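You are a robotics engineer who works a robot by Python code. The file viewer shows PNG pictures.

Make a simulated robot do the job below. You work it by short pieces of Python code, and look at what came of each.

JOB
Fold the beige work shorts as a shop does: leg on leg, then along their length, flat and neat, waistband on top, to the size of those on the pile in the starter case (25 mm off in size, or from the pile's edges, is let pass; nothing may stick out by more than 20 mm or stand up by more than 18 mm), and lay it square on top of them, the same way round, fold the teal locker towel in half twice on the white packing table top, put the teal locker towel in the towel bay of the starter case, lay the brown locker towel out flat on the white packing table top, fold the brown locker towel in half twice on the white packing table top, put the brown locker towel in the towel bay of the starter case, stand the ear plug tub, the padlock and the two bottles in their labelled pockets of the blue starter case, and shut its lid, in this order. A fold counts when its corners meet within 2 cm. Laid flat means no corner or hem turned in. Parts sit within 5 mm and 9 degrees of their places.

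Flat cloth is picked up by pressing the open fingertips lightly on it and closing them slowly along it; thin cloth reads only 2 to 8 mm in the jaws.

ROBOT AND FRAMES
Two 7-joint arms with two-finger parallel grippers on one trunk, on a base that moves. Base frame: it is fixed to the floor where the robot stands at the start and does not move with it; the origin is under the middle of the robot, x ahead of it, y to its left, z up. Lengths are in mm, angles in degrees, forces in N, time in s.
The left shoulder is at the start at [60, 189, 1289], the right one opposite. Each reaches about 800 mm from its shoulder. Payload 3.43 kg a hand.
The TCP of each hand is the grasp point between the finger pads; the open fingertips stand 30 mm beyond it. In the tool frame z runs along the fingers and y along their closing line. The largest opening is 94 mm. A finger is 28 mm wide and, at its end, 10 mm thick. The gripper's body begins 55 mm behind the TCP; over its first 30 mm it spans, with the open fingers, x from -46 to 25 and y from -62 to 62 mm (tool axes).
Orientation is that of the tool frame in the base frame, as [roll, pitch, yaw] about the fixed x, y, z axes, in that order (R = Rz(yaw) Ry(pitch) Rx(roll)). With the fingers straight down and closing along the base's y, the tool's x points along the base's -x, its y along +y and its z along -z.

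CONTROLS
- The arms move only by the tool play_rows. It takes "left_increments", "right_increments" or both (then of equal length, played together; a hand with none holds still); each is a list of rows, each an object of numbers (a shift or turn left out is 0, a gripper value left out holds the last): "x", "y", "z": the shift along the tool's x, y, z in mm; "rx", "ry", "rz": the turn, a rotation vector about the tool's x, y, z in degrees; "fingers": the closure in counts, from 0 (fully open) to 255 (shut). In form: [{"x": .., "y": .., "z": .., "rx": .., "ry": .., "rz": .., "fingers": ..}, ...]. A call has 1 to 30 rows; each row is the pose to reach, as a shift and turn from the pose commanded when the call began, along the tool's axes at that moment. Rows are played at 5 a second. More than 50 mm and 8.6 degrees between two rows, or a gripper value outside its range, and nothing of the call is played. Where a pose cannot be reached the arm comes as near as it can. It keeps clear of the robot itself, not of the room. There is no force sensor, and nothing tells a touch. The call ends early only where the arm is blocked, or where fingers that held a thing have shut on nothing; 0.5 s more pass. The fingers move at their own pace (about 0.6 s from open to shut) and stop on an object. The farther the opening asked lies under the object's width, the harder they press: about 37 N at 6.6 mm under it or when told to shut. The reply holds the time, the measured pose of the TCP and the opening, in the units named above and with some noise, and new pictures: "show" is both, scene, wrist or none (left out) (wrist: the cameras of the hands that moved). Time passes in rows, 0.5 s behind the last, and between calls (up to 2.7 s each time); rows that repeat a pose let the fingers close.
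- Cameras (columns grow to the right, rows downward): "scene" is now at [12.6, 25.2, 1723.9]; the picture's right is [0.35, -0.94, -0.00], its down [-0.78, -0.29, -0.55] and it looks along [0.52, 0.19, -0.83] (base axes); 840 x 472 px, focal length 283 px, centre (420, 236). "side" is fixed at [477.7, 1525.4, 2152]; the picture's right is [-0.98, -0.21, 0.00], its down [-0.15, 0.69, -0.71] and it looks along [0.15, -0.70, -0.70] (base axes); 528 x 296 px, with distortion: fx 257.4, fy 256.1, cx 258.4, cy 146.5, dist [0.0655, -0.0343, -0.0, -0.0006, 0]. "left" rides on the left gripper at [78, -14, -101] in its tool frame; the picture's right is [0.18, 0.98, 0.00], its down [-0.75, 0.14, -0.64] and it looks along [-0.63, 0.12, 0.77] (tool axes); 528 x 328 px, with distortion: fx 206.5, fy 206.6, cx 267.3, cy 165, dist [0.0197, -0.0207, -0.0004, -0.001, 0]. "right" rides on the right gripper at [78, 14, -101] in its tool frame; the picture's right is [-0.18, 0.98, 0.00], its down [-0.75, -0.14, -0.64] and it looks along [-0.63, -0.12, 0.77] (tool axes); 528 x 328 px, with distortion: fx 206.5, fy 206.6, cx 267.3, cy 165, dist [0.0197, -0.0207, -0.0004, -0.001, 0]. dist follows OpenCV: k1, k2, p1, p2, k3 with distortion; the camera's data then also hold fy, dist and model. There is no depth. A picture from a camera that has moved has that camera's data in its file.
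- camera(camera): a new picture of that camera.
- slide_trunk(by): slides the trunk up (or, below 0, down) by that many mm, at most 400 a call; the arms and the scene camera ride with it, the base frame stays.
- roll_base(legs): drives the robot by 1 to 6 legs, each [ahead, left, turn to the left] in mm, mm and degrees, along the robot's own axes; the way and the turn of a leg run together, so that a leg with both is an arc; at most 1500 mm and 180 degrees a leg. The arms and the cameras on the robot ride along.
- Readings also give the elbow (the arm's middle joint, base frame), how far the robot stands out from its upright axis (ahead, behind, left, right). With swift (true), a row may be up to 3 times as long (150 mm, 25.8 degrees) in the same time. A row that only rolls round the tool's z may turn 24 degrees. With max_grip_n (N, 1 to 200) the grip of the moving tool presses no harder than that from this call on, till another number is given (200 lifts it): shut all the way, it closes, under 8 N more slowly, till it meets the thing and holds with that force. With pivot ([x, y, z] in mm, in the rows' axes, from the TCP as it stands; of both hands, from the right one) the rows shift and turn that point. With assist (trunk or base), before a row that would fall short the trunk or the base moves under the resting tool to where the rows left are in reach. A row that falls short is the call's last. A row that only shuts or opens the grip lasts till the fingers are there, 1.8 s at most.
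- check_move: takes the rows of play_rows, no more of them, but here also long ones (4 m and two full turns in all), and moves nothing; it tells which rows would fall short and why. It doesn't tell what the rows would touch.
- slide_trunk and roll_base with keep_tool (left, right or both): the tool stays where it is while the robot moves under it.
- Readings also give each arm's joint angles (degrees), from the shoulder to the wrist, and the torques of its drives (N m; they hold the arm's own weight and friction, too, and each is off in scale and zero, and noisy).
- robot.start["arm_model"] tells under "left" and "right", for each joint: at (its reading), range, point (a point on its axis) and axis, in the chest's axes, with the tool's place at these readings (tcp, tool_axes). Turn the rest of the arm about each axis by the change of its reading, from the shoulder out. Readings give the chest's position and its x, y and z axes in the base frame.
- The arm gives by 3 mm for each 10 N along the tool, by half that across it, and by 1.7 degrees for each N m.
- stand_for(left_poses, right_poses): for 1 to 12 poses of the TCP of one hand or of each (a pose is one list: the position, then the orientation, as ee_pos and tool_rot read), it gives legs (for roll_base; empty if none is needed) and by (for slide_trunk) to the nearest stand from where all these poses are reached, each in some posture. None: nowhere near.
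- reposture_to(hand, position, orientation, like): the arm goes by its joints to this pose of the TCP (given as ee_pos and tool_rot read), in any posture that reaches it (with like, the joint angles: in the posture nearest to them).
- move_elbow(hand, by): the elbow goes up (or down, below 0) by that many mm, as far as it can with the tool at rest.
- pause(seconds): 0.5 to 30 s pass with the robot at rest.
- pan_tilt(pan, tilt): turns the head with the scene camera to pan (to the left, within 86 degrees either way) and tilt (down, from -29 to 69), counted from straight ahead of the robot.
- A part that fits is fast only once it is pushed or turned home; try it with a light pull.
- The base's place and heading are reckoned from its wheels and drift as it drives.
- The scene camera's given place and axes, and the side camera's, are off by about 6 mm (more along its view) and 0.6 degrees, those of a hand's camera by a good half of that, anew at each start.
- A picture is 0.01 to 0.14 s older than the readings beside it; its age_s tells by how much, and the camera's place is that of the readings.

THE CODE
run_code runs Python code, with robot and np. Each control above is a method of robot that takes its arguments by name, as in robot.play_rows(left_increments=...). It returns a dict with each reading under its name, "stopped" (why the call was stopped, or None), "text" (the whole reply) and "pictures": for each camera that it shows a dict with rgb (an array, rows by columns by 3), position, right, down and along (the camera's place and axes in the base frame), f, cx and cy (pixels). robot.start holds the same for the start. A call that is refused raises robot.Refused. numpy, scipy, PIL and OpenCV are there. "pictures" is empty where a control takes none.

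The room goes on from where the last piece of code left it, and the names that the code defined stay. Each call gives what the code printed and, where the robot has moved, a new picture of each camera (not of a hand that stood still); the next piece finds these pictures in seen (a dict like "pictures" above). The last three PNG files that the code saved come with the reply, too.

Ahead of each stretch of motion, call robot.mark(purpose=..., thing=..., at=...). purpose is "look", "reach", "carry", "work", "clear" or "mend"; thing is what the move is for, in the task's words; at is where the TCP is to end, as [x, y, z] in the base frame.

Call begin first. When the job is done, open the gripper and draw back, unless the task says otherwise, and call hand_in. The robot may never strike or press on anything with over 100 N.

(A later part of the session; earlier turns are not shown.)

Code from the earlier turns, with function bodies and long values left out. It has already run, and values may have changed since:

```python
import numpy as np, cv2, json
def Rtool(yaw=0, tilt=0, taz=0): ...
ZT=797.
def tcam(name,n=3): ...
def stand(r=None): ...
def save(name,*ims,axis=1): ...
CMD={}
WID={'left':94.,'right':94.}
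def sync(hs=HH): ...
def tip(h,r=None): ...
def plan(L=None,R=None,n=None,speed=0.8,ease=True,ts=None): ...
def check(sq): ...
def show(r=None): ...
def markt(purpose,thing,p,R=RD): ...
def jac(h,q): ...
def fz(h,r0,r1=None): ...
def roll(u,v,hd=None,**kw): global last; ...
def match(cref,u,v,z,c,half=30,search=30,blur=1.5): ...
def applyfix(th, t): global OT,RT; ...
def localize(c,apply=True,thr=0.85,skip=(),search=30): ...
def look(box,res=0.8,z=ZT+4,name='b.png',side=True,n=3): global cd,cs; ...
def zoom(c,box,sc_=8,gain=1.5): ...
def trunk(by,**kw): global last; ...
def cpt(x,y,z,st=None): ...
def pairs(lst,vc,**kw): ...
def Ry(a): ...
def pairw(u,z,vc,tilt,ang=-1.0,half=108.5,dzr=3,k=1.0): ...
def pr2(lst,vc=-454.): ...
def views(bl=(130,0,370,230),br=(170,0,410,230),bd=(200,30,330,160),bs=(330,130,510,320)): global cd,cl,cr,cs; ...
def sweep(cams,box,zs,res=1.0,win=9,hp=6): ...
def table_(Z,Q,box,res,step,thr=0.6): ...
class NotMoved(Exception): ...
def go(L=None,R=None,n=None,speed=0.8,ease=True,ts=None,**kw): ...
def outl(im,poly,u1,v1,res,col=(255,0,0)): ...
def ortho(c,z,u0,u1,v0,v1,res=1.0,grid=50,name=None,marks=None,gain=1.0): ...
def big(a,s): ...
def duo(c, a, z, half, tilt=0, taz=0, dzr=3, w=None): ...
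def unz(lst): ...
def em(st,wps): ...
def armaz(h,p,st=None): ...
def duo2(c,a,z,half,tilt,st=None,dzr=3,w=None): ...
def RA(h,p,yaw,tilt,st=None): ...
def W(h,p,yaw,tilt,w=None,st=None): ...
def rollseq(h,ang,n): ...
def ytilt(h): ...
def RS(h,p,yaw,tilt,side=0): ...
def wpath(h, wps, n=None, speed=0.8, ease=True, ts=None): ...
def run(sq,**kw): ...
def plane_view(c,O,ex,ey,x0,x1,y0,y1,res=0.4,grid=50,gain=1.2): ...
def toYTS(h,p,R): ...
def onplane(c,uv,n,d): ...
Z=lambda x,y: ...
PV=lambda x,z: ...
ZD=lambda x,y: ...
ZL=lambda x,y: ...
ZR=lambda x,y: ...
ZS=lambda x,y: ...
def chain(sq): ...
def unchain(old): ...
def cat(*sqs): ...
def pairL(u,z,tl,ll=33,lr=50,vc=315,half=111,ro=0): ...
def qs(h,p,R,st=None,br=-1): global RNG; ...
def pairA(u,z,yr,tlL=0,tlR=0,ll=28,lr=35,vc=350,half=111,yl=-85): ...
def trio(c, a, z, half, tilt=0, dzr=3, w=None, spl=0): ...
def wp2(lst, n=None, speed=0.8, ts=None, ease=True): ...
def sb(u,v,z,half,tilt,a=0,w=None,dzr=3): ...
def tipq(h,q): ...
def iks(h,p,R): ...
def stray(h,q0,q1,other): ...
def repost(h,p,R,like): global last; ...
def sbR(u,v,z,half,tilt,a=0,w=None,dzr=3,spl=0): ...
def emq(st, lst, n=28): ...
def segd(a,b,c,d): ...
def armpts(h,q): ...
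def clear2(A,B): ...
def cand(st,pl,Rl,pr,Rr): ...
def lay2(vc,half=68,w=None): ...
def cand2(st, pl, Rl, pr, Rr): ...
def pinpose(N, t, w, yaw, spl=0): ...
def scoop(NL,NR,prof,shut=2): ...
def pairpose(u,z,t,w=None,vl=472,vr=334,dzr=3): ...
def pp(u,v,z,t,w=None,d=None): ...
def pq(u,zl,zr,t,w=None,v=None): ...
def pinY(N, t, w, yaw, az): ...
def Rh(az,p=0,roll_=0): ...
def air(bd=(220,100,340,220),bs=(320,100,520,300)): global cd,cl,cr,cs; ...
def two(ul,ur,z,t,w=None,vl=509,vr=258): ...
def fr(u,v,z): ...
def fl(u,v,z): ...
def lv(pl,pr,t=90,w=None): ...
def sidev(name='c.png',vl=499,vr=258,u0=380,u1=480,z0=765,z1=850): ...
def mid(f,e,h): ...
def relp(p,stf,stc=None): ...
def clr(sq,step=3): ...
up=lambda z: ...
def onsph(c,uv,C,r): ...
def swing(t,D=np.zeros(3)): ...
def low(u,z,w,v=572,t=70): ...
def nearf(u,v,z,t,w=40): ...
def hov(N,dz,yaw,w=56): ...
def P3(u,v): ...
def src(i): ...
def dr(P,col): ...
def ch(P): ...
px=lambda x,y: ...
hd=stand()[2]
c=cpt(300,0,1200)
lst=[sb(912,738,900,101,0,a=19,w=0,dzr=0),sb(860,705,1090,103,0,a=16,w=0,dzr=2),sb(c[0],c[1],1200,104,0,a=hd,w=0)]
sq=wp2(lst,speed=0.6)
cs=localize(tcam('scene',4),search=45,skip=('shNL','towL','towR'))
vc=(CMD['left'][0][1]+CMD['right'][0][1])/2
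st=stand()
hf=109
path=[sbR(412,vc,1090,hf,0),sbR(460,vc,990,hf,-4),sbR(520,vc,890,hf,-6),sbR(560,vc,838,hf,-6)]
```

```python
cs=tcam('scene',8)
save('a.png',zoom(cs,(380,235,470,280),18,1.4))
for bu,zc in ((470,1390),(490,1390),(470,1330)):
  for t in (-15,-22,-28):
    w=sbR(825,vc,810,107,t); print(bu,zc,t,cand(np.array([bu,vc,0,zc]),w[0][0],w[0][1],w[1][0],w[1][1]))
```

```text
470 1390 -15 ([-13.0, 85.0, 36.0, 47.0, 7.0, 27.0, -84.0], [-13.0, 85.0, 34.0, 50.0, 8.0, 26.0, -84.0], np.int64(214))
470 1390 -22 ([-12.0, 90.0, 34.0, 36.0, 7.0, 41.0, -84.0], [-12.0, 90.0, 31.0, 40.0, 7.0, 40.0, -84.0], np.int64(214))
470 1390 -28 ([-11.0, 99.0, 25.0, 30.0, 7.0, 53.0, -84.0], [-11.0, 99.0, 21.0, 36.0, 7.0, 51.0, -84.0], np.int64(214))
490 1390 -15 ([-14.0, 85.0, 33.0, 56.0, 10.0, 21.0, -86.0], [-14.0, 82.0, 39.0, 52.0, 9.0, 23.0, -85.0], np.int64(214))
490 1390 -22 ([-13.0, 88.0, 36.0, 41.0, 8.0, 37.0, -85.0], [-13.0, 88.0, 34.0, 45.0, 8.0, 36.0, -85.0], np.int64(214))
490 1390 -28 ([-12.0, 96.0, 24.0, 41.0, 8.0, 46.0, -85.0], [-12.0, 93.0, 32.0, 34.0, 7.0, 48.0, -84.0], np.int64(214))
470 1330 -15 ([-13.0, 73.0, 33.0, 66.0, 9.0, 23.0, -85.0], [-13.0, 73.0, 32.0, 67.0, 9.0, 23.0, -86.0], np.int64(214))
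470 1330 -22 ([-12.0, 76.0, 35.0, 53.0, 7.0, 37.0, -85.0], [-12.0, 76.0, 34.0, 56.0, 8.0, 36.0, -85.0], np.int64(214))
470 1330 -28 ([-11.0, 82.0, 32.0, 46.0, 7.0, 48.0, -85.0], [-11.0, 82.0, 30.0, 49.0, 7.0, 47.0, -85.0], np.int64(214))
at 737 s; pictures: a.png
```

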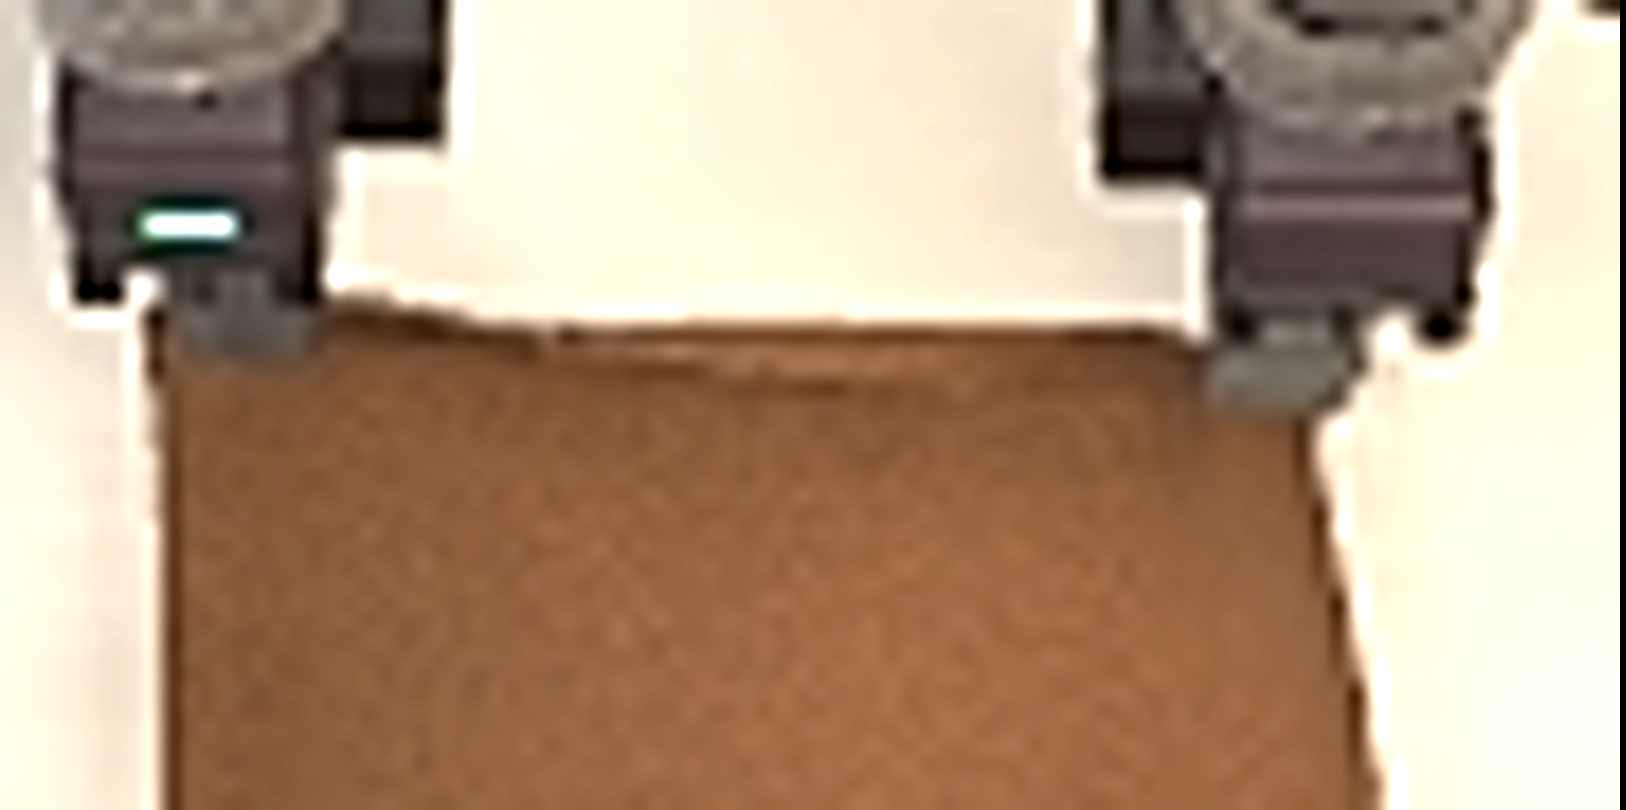

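```python
roll(388,439,0.4)
cs=localize(tcam('scene',4),search=45,skip=('shNL','towL','towR')); sync(); show()
WID['left']=WID['right']=0
cl=tcam('left',3);cr=tcam('right',3);cd=tcam('side',6)
box=(430,920,270,610)
save('a.png',ortho(cs,800,*box,0.6,50,gain=1.2),ortho(cd,800,*box,0.6,50,gain=1.2))
save('b.png',ortho(cl,800,*box,0.6,50,gain=1.3),ortho(cr,800,*box,0.6,50,gain=1.3))
```

```text
fix deg 0.21 [-6.7  1.4] [('lbGel 0.92', [0.2, -0.7]), ('lbCream 0.86', [-0.7, 0.3]), ('pkCream 0.95', [0.1, 0.1]), ('pkLock 0.91', [0.3, 0.3])]
t 738.6 stop None stand [ 385.9  441.     0.4 1389.7]
  left tip [836.2 544.5 836.2] err [0. 0. 0.] z [-0.1, -0.01, -0.99] w 2.7 q [-11.6, 82.7, 32.3, 43.3, 3.4, 27.1, -82.1] tq [2.8, -13.97, -7.98, -0.27, -0.78, 0.3, -0.07]
  right tip [834.9 329.9 839.1] err [0. 0. 0.] z [-0.11, 0.0, -0.99] w 2.7 q [-10.5, 81.7, 32.0, 45.8, 3.1, 26.2, -81.7] tq [1.33, -14.27, -4.45, -2.04, -0.73, 0.57, 0.07]
at 739 s; pictures: scene, right, left, side, a.png, b.png
```

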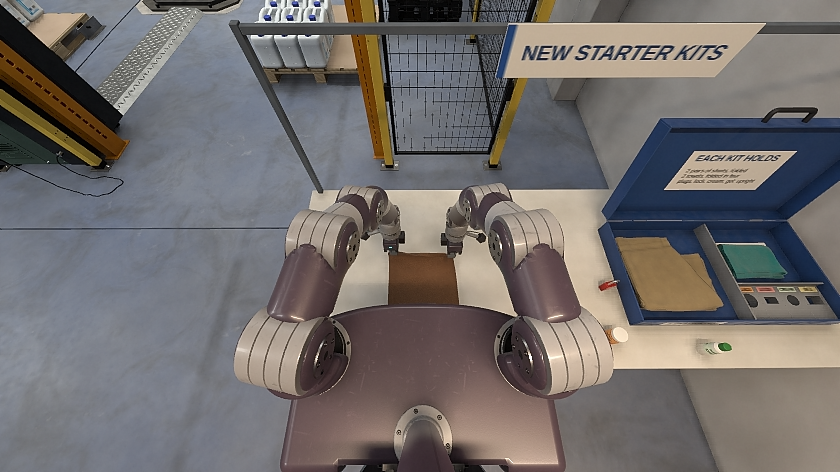

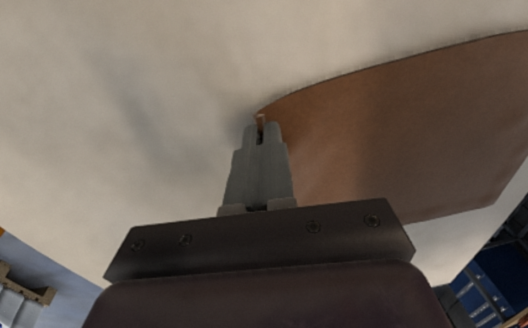

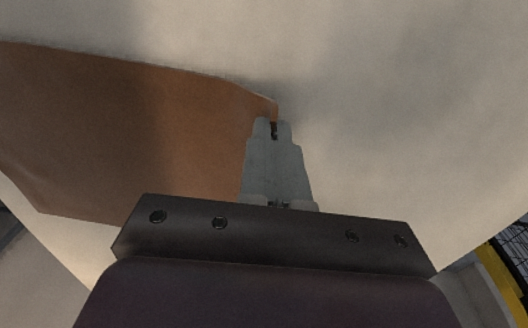

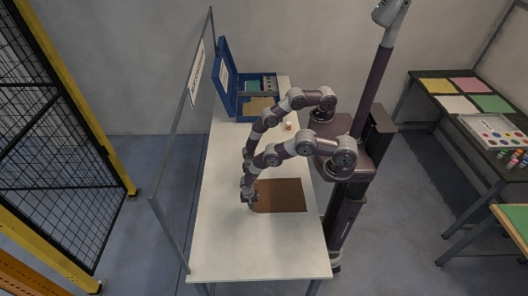

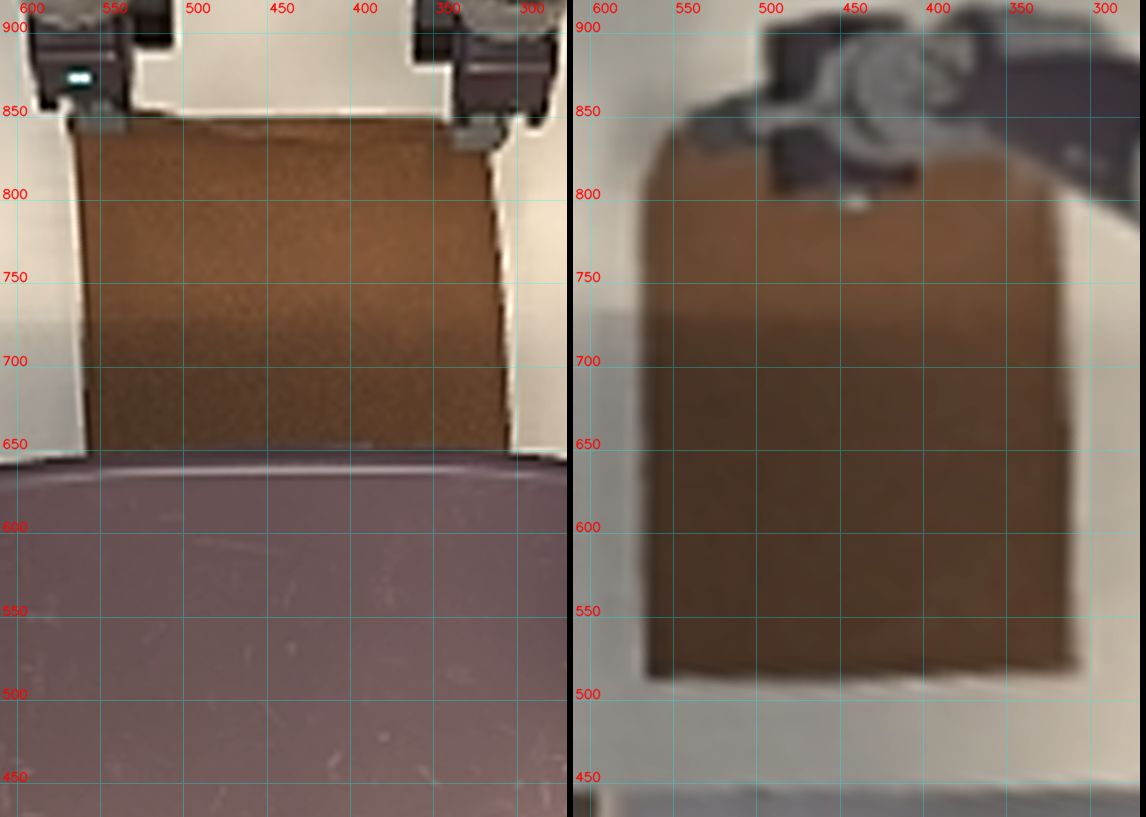

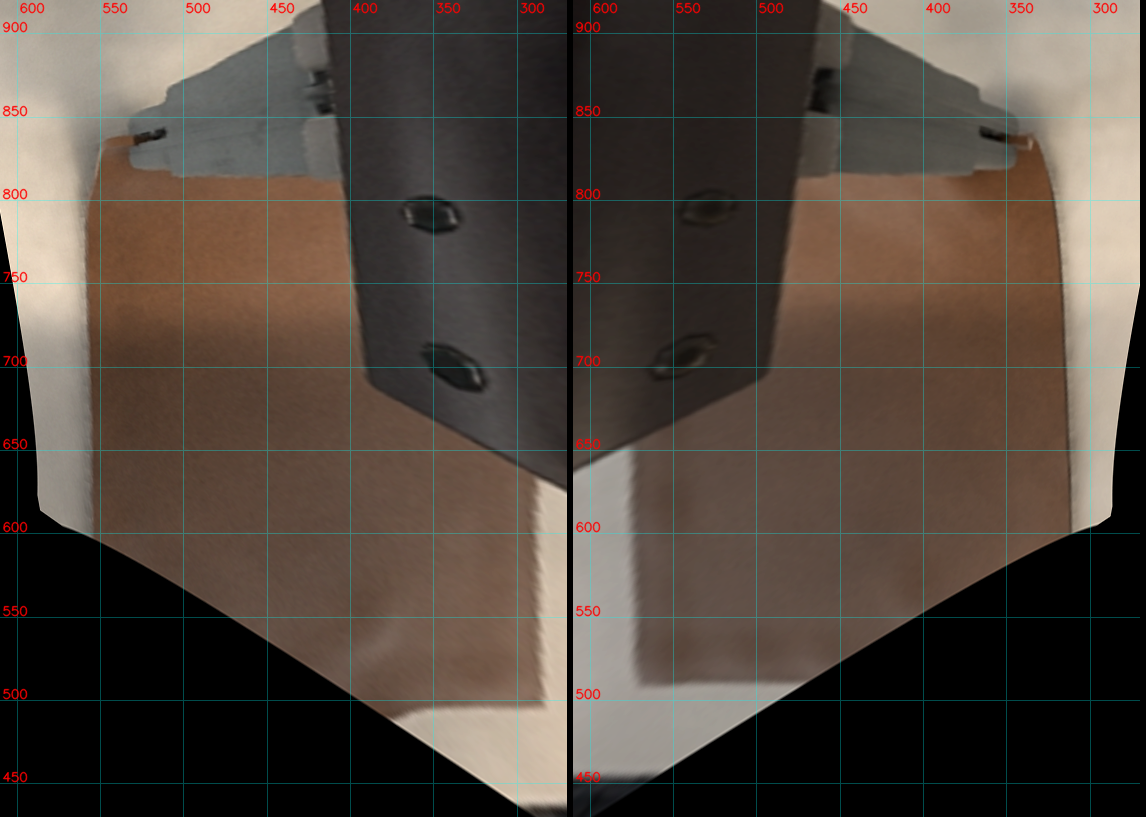

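```python
vc=(CMD['left'][0][1]+CMD['right'][0][1])/2; hf=107
p1=[sbR(845,vc,820,hf,-10,w=0),sbR(850,vc,808,hf,-13,w=0)]
print([cand(stand(),w[0][0],w[0][1],w[1][0],w[1][1]) for w in p1])
s1=plan(*unz(p1),n=6); old=chain(s1)
s2=plan(*unz([sbR(853,vc,810,hf,-13,w=14),sbR(860,vc,822,hf,-11,w=32),sbR(860,vc,868,hf,-6,w=36)]),n=8,ts=[0.25,0.55,1.0],ease=False); unchain(old)
print(check(cat(s1,s2)))
run(s1); markt('clear','brown locker towel',(860,vc+hf,868),Rtool(-90)); run(s2); show()
cs=tcam('scene',6);cl=tcam('left',3);cr=tcam('right',3);cd=tcam('side',6)
save('a.png',ortho(cs,800,*box,0.6,50,gain=1.2),ortho(cd,800,*box,0.6,50,gain=1.2))
save('b.png',ortho(cl,801,*box,0.6,50,gain=1.3),ortho(cr,804,*box,0.6,50,gain=1.3))
```

```text
[([-11.0, 99.0, 14.0, 37.0, 3.0, 39.0, -81.0], [-10.0, 96.0, 18.0, 37.0, 3.0, 38.0, -82.0], np.int64(214)), ([-11.0, 114.0, -0.0, 29.0, 3.0, 50.0, -82.0], [-9.0, 108.0, 10.0, 25.0, 3.0, 50.0, -82.0], np.int64(214))]
every row is in reach
t 743.4 stop None stand [ 385.8  441.     0.4 1386.8]
  left tip [858.6 543.7 869. ] err [-1.4 -0.5  1. ] z [-0.1, 0.0, -0.99] w 35.7 q [-11.3, 80.2, 27.1, 47.5, 2.1, 30.9, -81.0] tq [-0.69, -15.37, -9.9, -1.7, 0.01, 0.14, 0.05]
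  right tip [858.6 331.2 872.5] err [-1.4  1.   1.5] z [-0.1, 0.0, -0.99] w 35.7 q [-10.1, 78.0, 30.1, 46.8, 2.2, 30.8, -81.4] tq [-1.3, -15.25, -6.26, -3.36, -0.11, 0.13, 0.02]
at 743 s; pictures: scene, right, left, side, a.png, b.png
```

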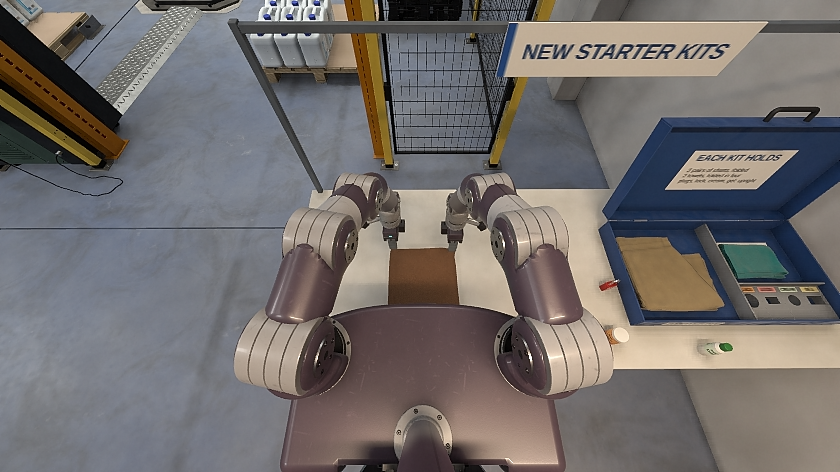

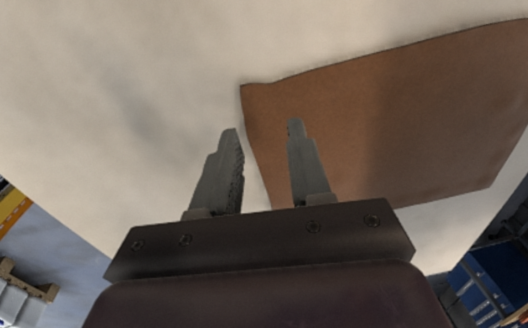

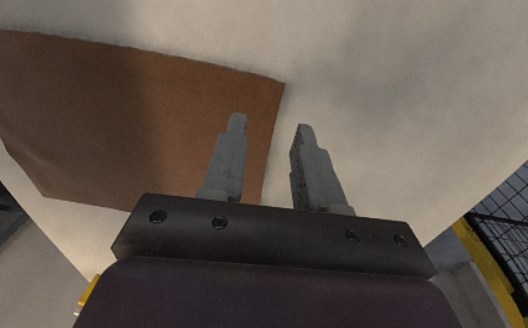

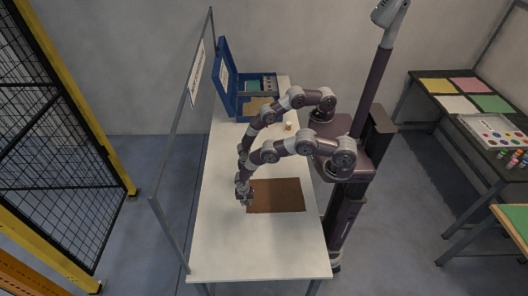

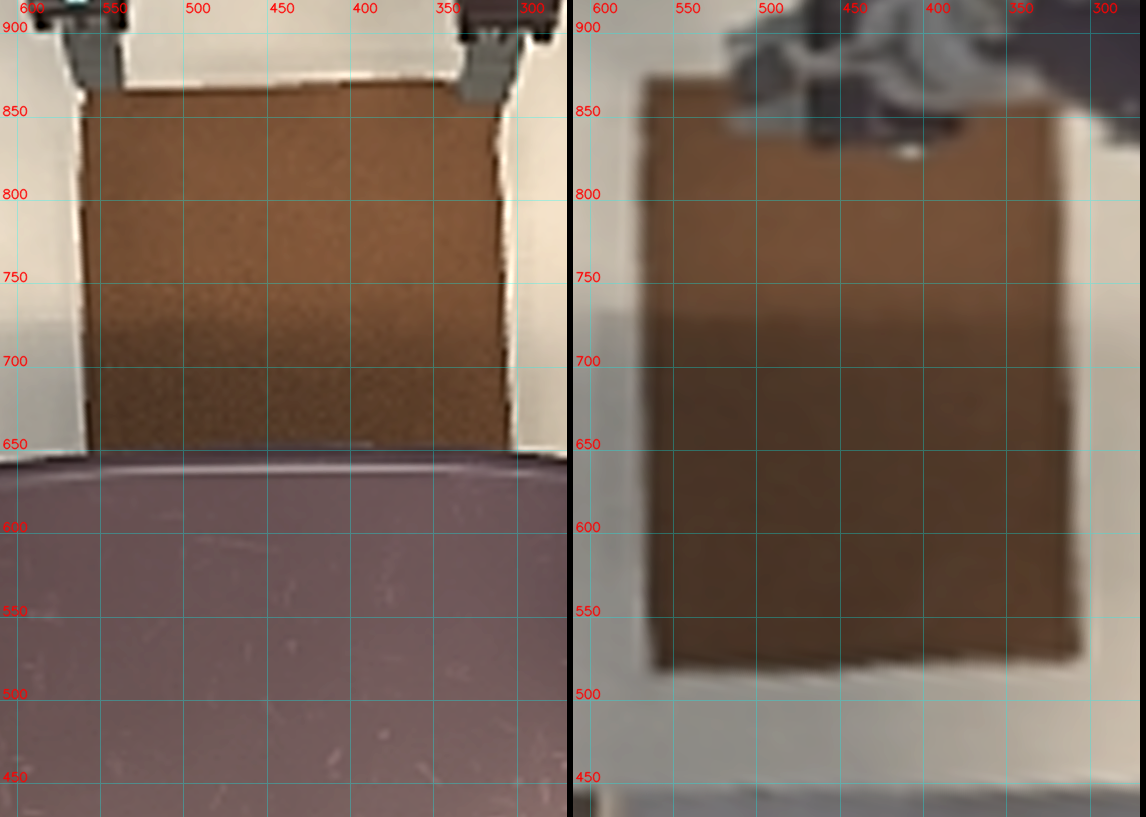

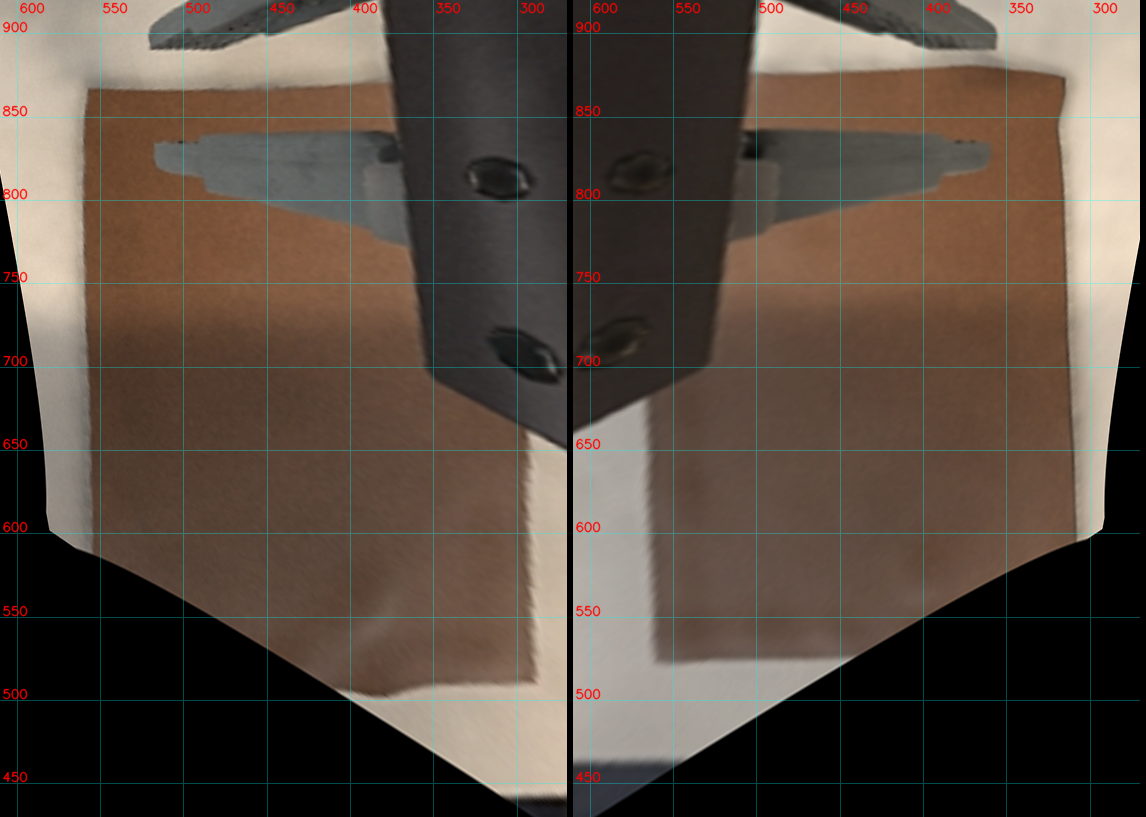

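```python
last=robot.pause(seconds=1.5)
cl=tcam('left',5);cr=tcam('right',5)
save('a.png',ortho(cl,801,800,900,490,590,0.125,10,gain=1.5),ortho(cr,804,800,900,290,390,0.125,10,gain=1.5))
save('b.png',zoom(cl,(0,100,130,210),7,1.8),zoom(cr,(220,50,340,150),7,1.6))
print(cl['position'],cr['position']); show()
```

```text
[ 856.9  620.4 1002.2] [ 856.   253.8 1003.5]
t 744.9 stop None stand [ 385.8  441.     0.4 1386.8]
  left tip [858.5 543.8 869.1] err [-1.5 -0.4  1.1] z [-0.1, 0.0, -0.99] w 35.7 q [-11.3, 80.2, 27.1, 47.5, 2.1, 30.9, -81.0] tq [-0.75, -15.09, -10.03, -1.9, 0.03, 0.1, 0.08]
  right tip [858.6 331.2 872.5] err [-1.4  1.   1.5] z [-0.1, 0.0, -0.99] w 35.7 q [-10.1, 78.0, 30.1, 46.8, 2.3, 30.8, -81.4] tq [-0.21, -15.47, -6.55, -3.47, -0.16, 0.22, 0.02]
at 745 s; pictures: scene, side, a.png, b.png
```

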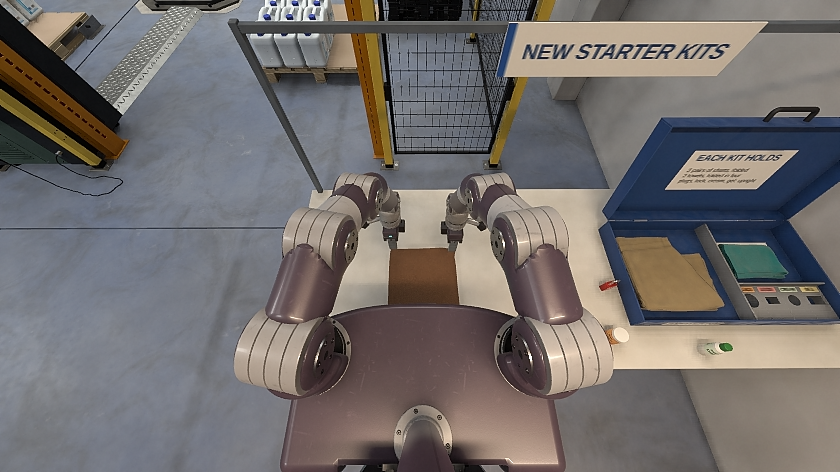

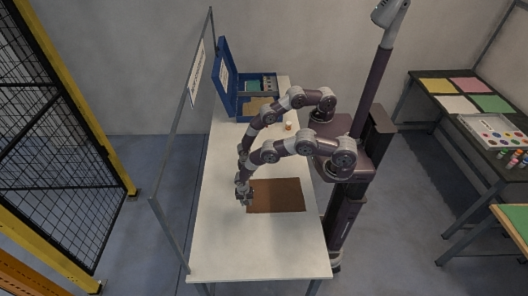

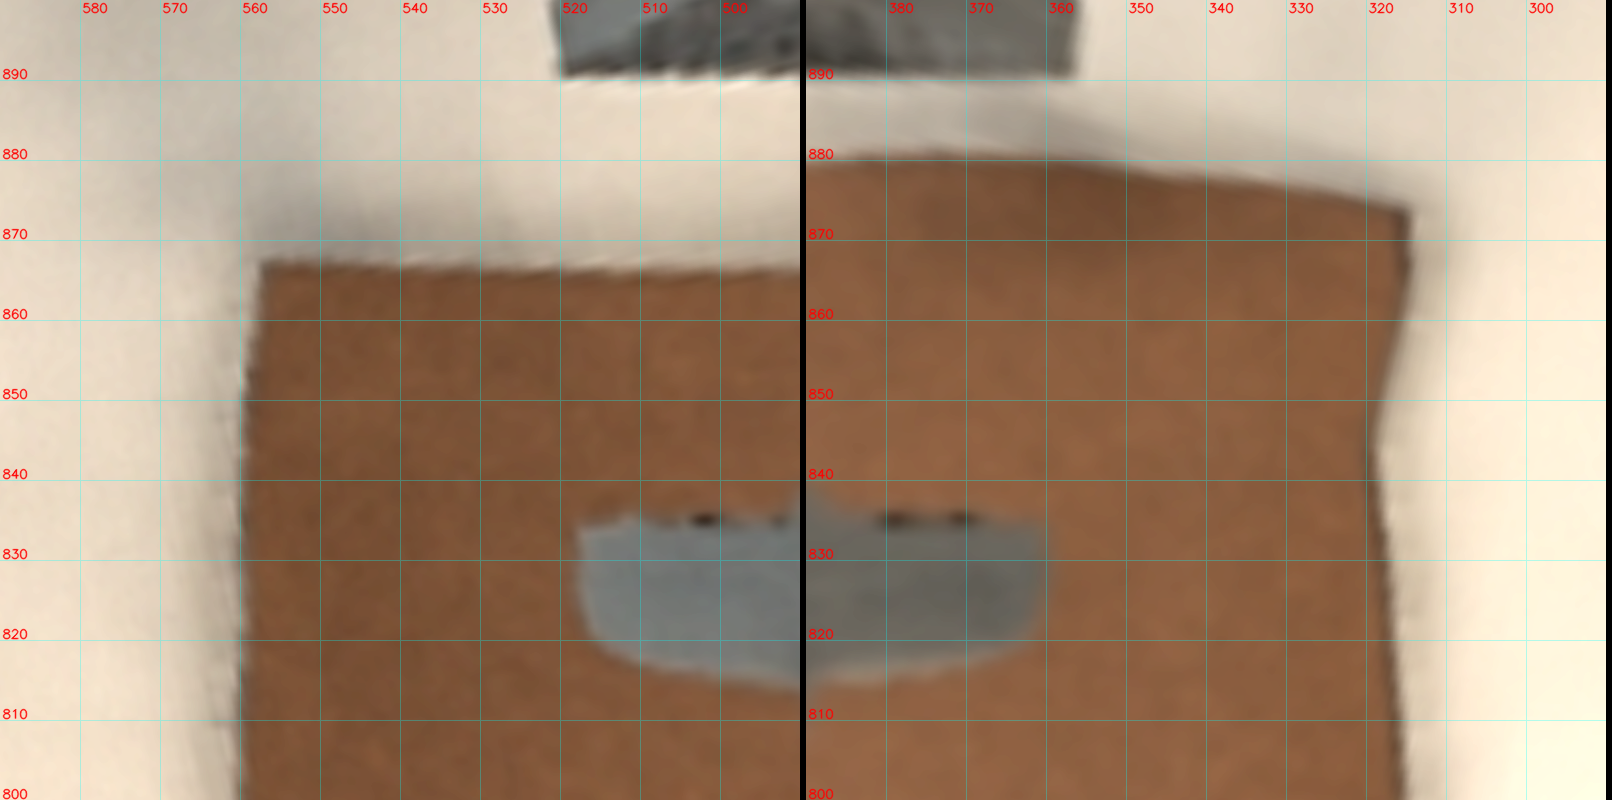

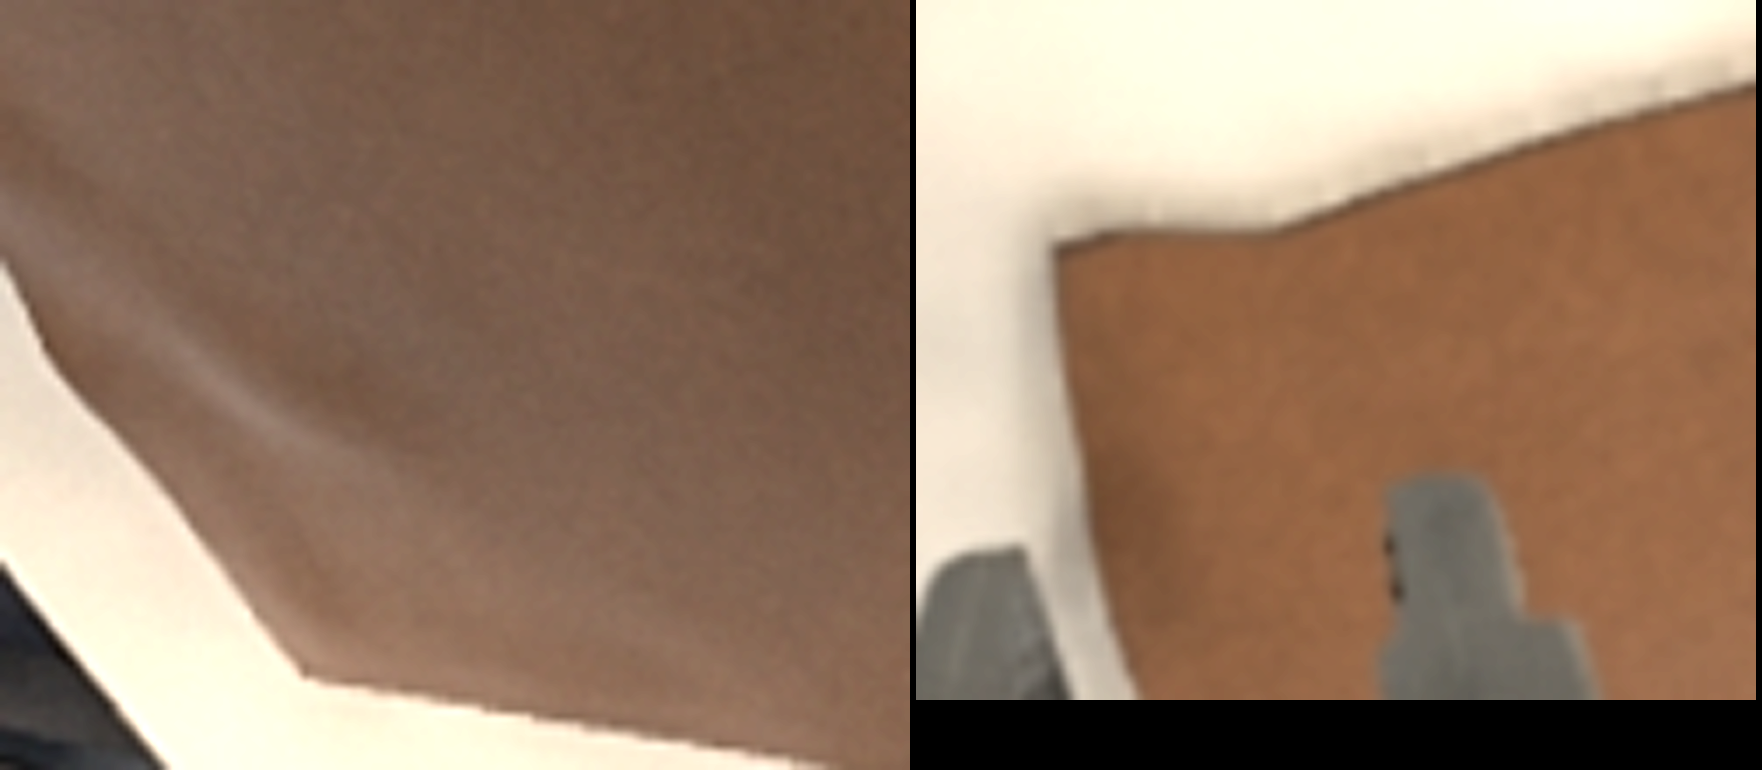

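```python
NL=np.array([843.5,541.5,799.8]); NR=np.array([852.5,330.5,803.3])
a=pinpose(NL,-6,32,-90); b=pinpose(NR,-6,32,90)
markt('reach','brown locker towel',a[0],a[1])
r0=last
s1=plan([(a[0]+[0,0,16],a[1],32),a],[(b[0]+[0,0,16],b[1],32),b],n=7)
s2={'left':[pinpose(NL,-6,w,-90) for w in (32,27,23)],'right':[pinpose(NR,-6,w,90) for w in (32,27,23)]}
s3=scoop(NL-[0,0,2.2],NR-[0,0,1.8],[(-2,23),(0,23),(1,19),(2,15),(2,11),(1,6),(0,3),(0,3),(0,3)],shut=3)
run(cat(s1,s2,s3)); show(); print(fz('left',r0),fz('right',r0))
cl=tcam('left',4);cr=tcam('right',4)
save('a.png',zoom(cl,(200,70,340,180),6,1.6),zoom(cr,(200,70,340,180),6,1.7))
save('b.png',ortho(cl,801,800,900,490,590,0.125,10,gain=1.5),ortho(cr,804,800,900,290,390,0.125,10,gain=1.5))
```

```text
t 748.8 stop None stand [ 385.9  441.     0.4 1386.8]
  left tip [844.4 540.9 800.5] err [-0.6 -0.6  2.9] z [0.0, -0.0, -1.0] w 4.8 q [-12.6, 90.8, 27.8, 41.0, 0.2, 20.2, -77.9] tq [-0.79, -11.62, -6.57, -0.66, 0.05, 0.23, 0.04]
  right tip [853.4 331.7 804.9] err [-0.6  1.2  3.4] z [0.01, 0.0, -1.0] w 2.7 q [-11.0, 89.8, 29.5, 39.0, -0.2, 21.2, -78.5] tq [-1.03, -11.52, -4.39, -2.22, -0.01, 0.35, -0.02]
(np.float64(9.896358771248142), [-0.04, 3.47, 3.46, 1.24, 0.02, 0.13, -0.04]) (np.float64(9.21417406181669), [-0.82, 3.95, 2.16, 1.25, 0.15, 0.13, -0.04])
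at 749 s; pictures: scene, right, left, side, a.png, b.png
```

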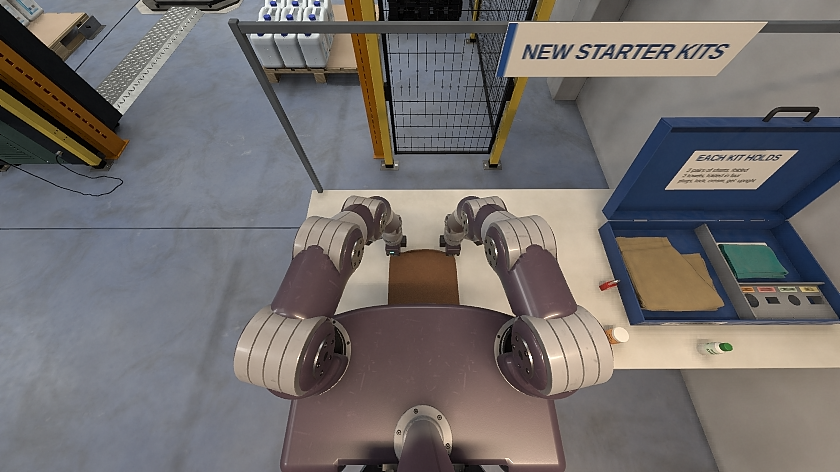

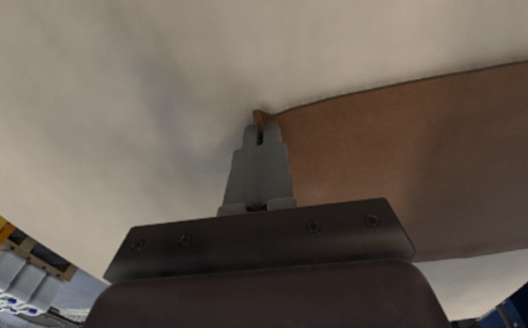

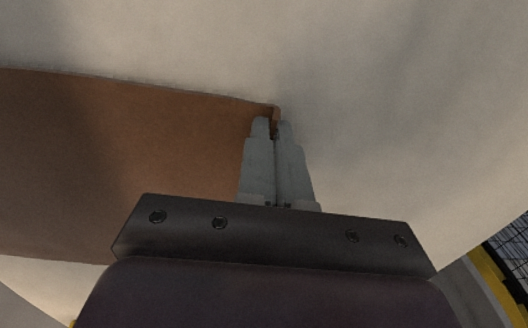

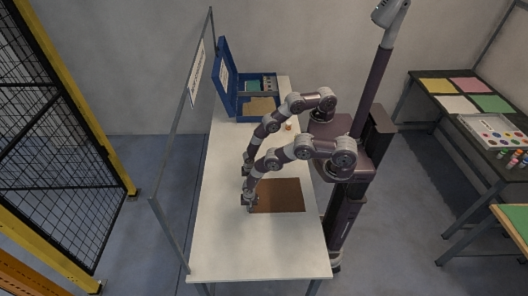

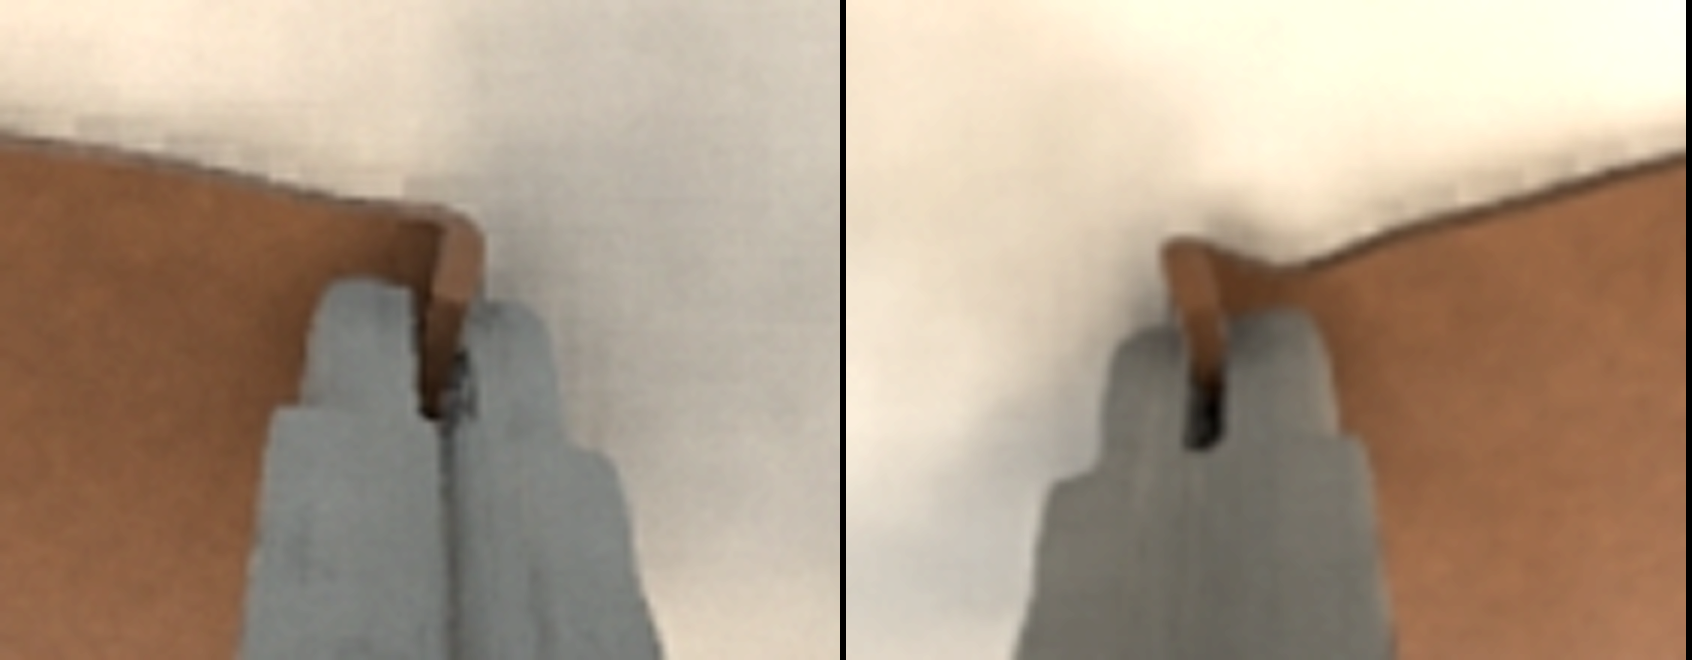

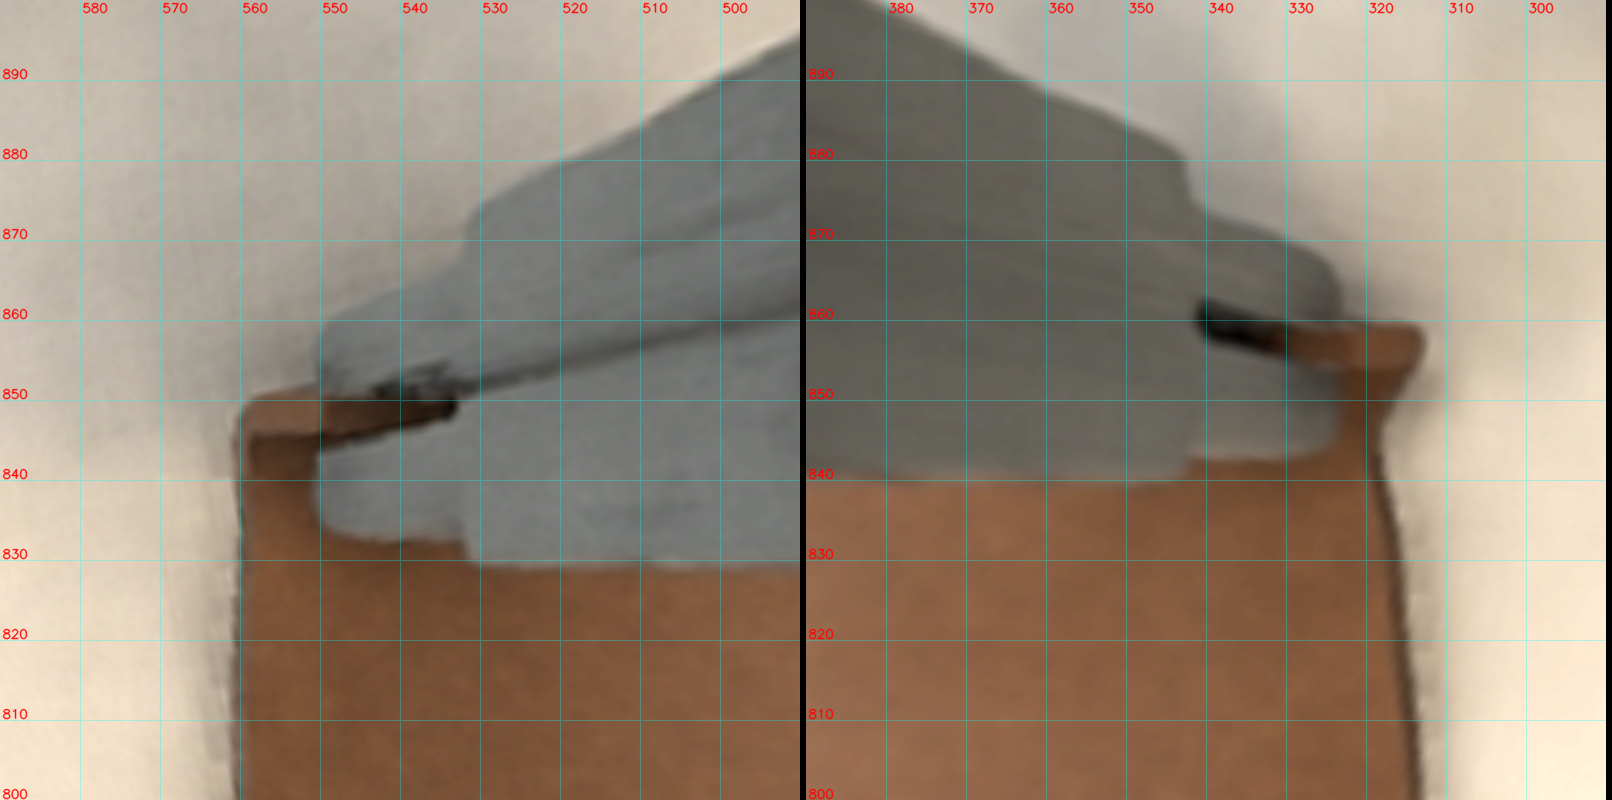

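```python
pl0=tip('left'); pr0=tip('right'); dL=np.array([-9,212,0.]); vc=(pl0[1]+pr0[1])/2; print(vc)
def sbd(u,v,z,t,w=0,d=None):
    d=dL if d is None else d
    return (np.array([u,v+d[1]/2,z]),-90,t,w),(np.array([u-d[0],v-d[1]/2,z+3.5]),90,t,w)
markt('work','brown locker towel',(540,vc+106,820),Ry(-45)@Rtool(-90))
sq=wp2([sbd(830,vc,830,0),sbd(780,vc,890,0),sbd(685,vc,930,3)],speed=0.5); print(len(sq['left']),clr(sq,4))
run(sq)
roll(160,439,0,keep_tool='both'); print(last['text'][-30:])
cs=localize(tcam('scene',6),search=40,skip=('shNL','towL','towR')); sync(); show()
WID['left']=WID['right']=0
cl=tcam('left',3);cr=tcam('right',3);cd=tcam('side',6)
box=(470,770,270,600)
save('a.png',ortho(cs,800,*box,0.35,20,gain=1.2),zoom(cd,(240,140,340,220),7,1.3))
save('b.png',ortho(cl,801,*box,0.4,20,gain=1.3),ortho(cr,804,*box,0.4,20,gain=1.3))
```

```text
436.31047544727426
12 [(212, 11, 12), (213, -5, -3), (188, -21, -20)]
 [-0.1, 62.1]
cut short: leg 1
fix deg -0.11 [2.5 0.1] [('lbGel 0.92', [0.6, -0.6]), ('lbCream 0.86', [-0.5, 0.4]), ('pkCream 0.94', [-0.4, 0.1]), ('pkLock 0.89', [0.3, 0.0])]
t 755.6 stop None stand [ 298.9  440.6   -0.2 1393.3]
  left tip [686.  542.3 930.4] err [0. 0. 0.] z [0.05, -0.02, -1.0] w 2.7 q [-14.3, 55.4, 39.4, 84.2, -8.6, -2.2, -67.5] tq [-0.01, -12.94, -8.04, 0.02, 0.11, 0.04, 0.0]
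  right tip [694.5 330.5 934.8] err [0. 0. 0.] z [0.05, 0.02, -1.0] w 2.7 q [-13.4, 47.2, 54.7, 71.0, 3.6, 3.8, -79.9] tq [0.0, -12.46, -5.04, -1.91, -0.16, 0.02, -0.02]
at 756 s; pictures: scene, right, left, side, a.png, b.png
```

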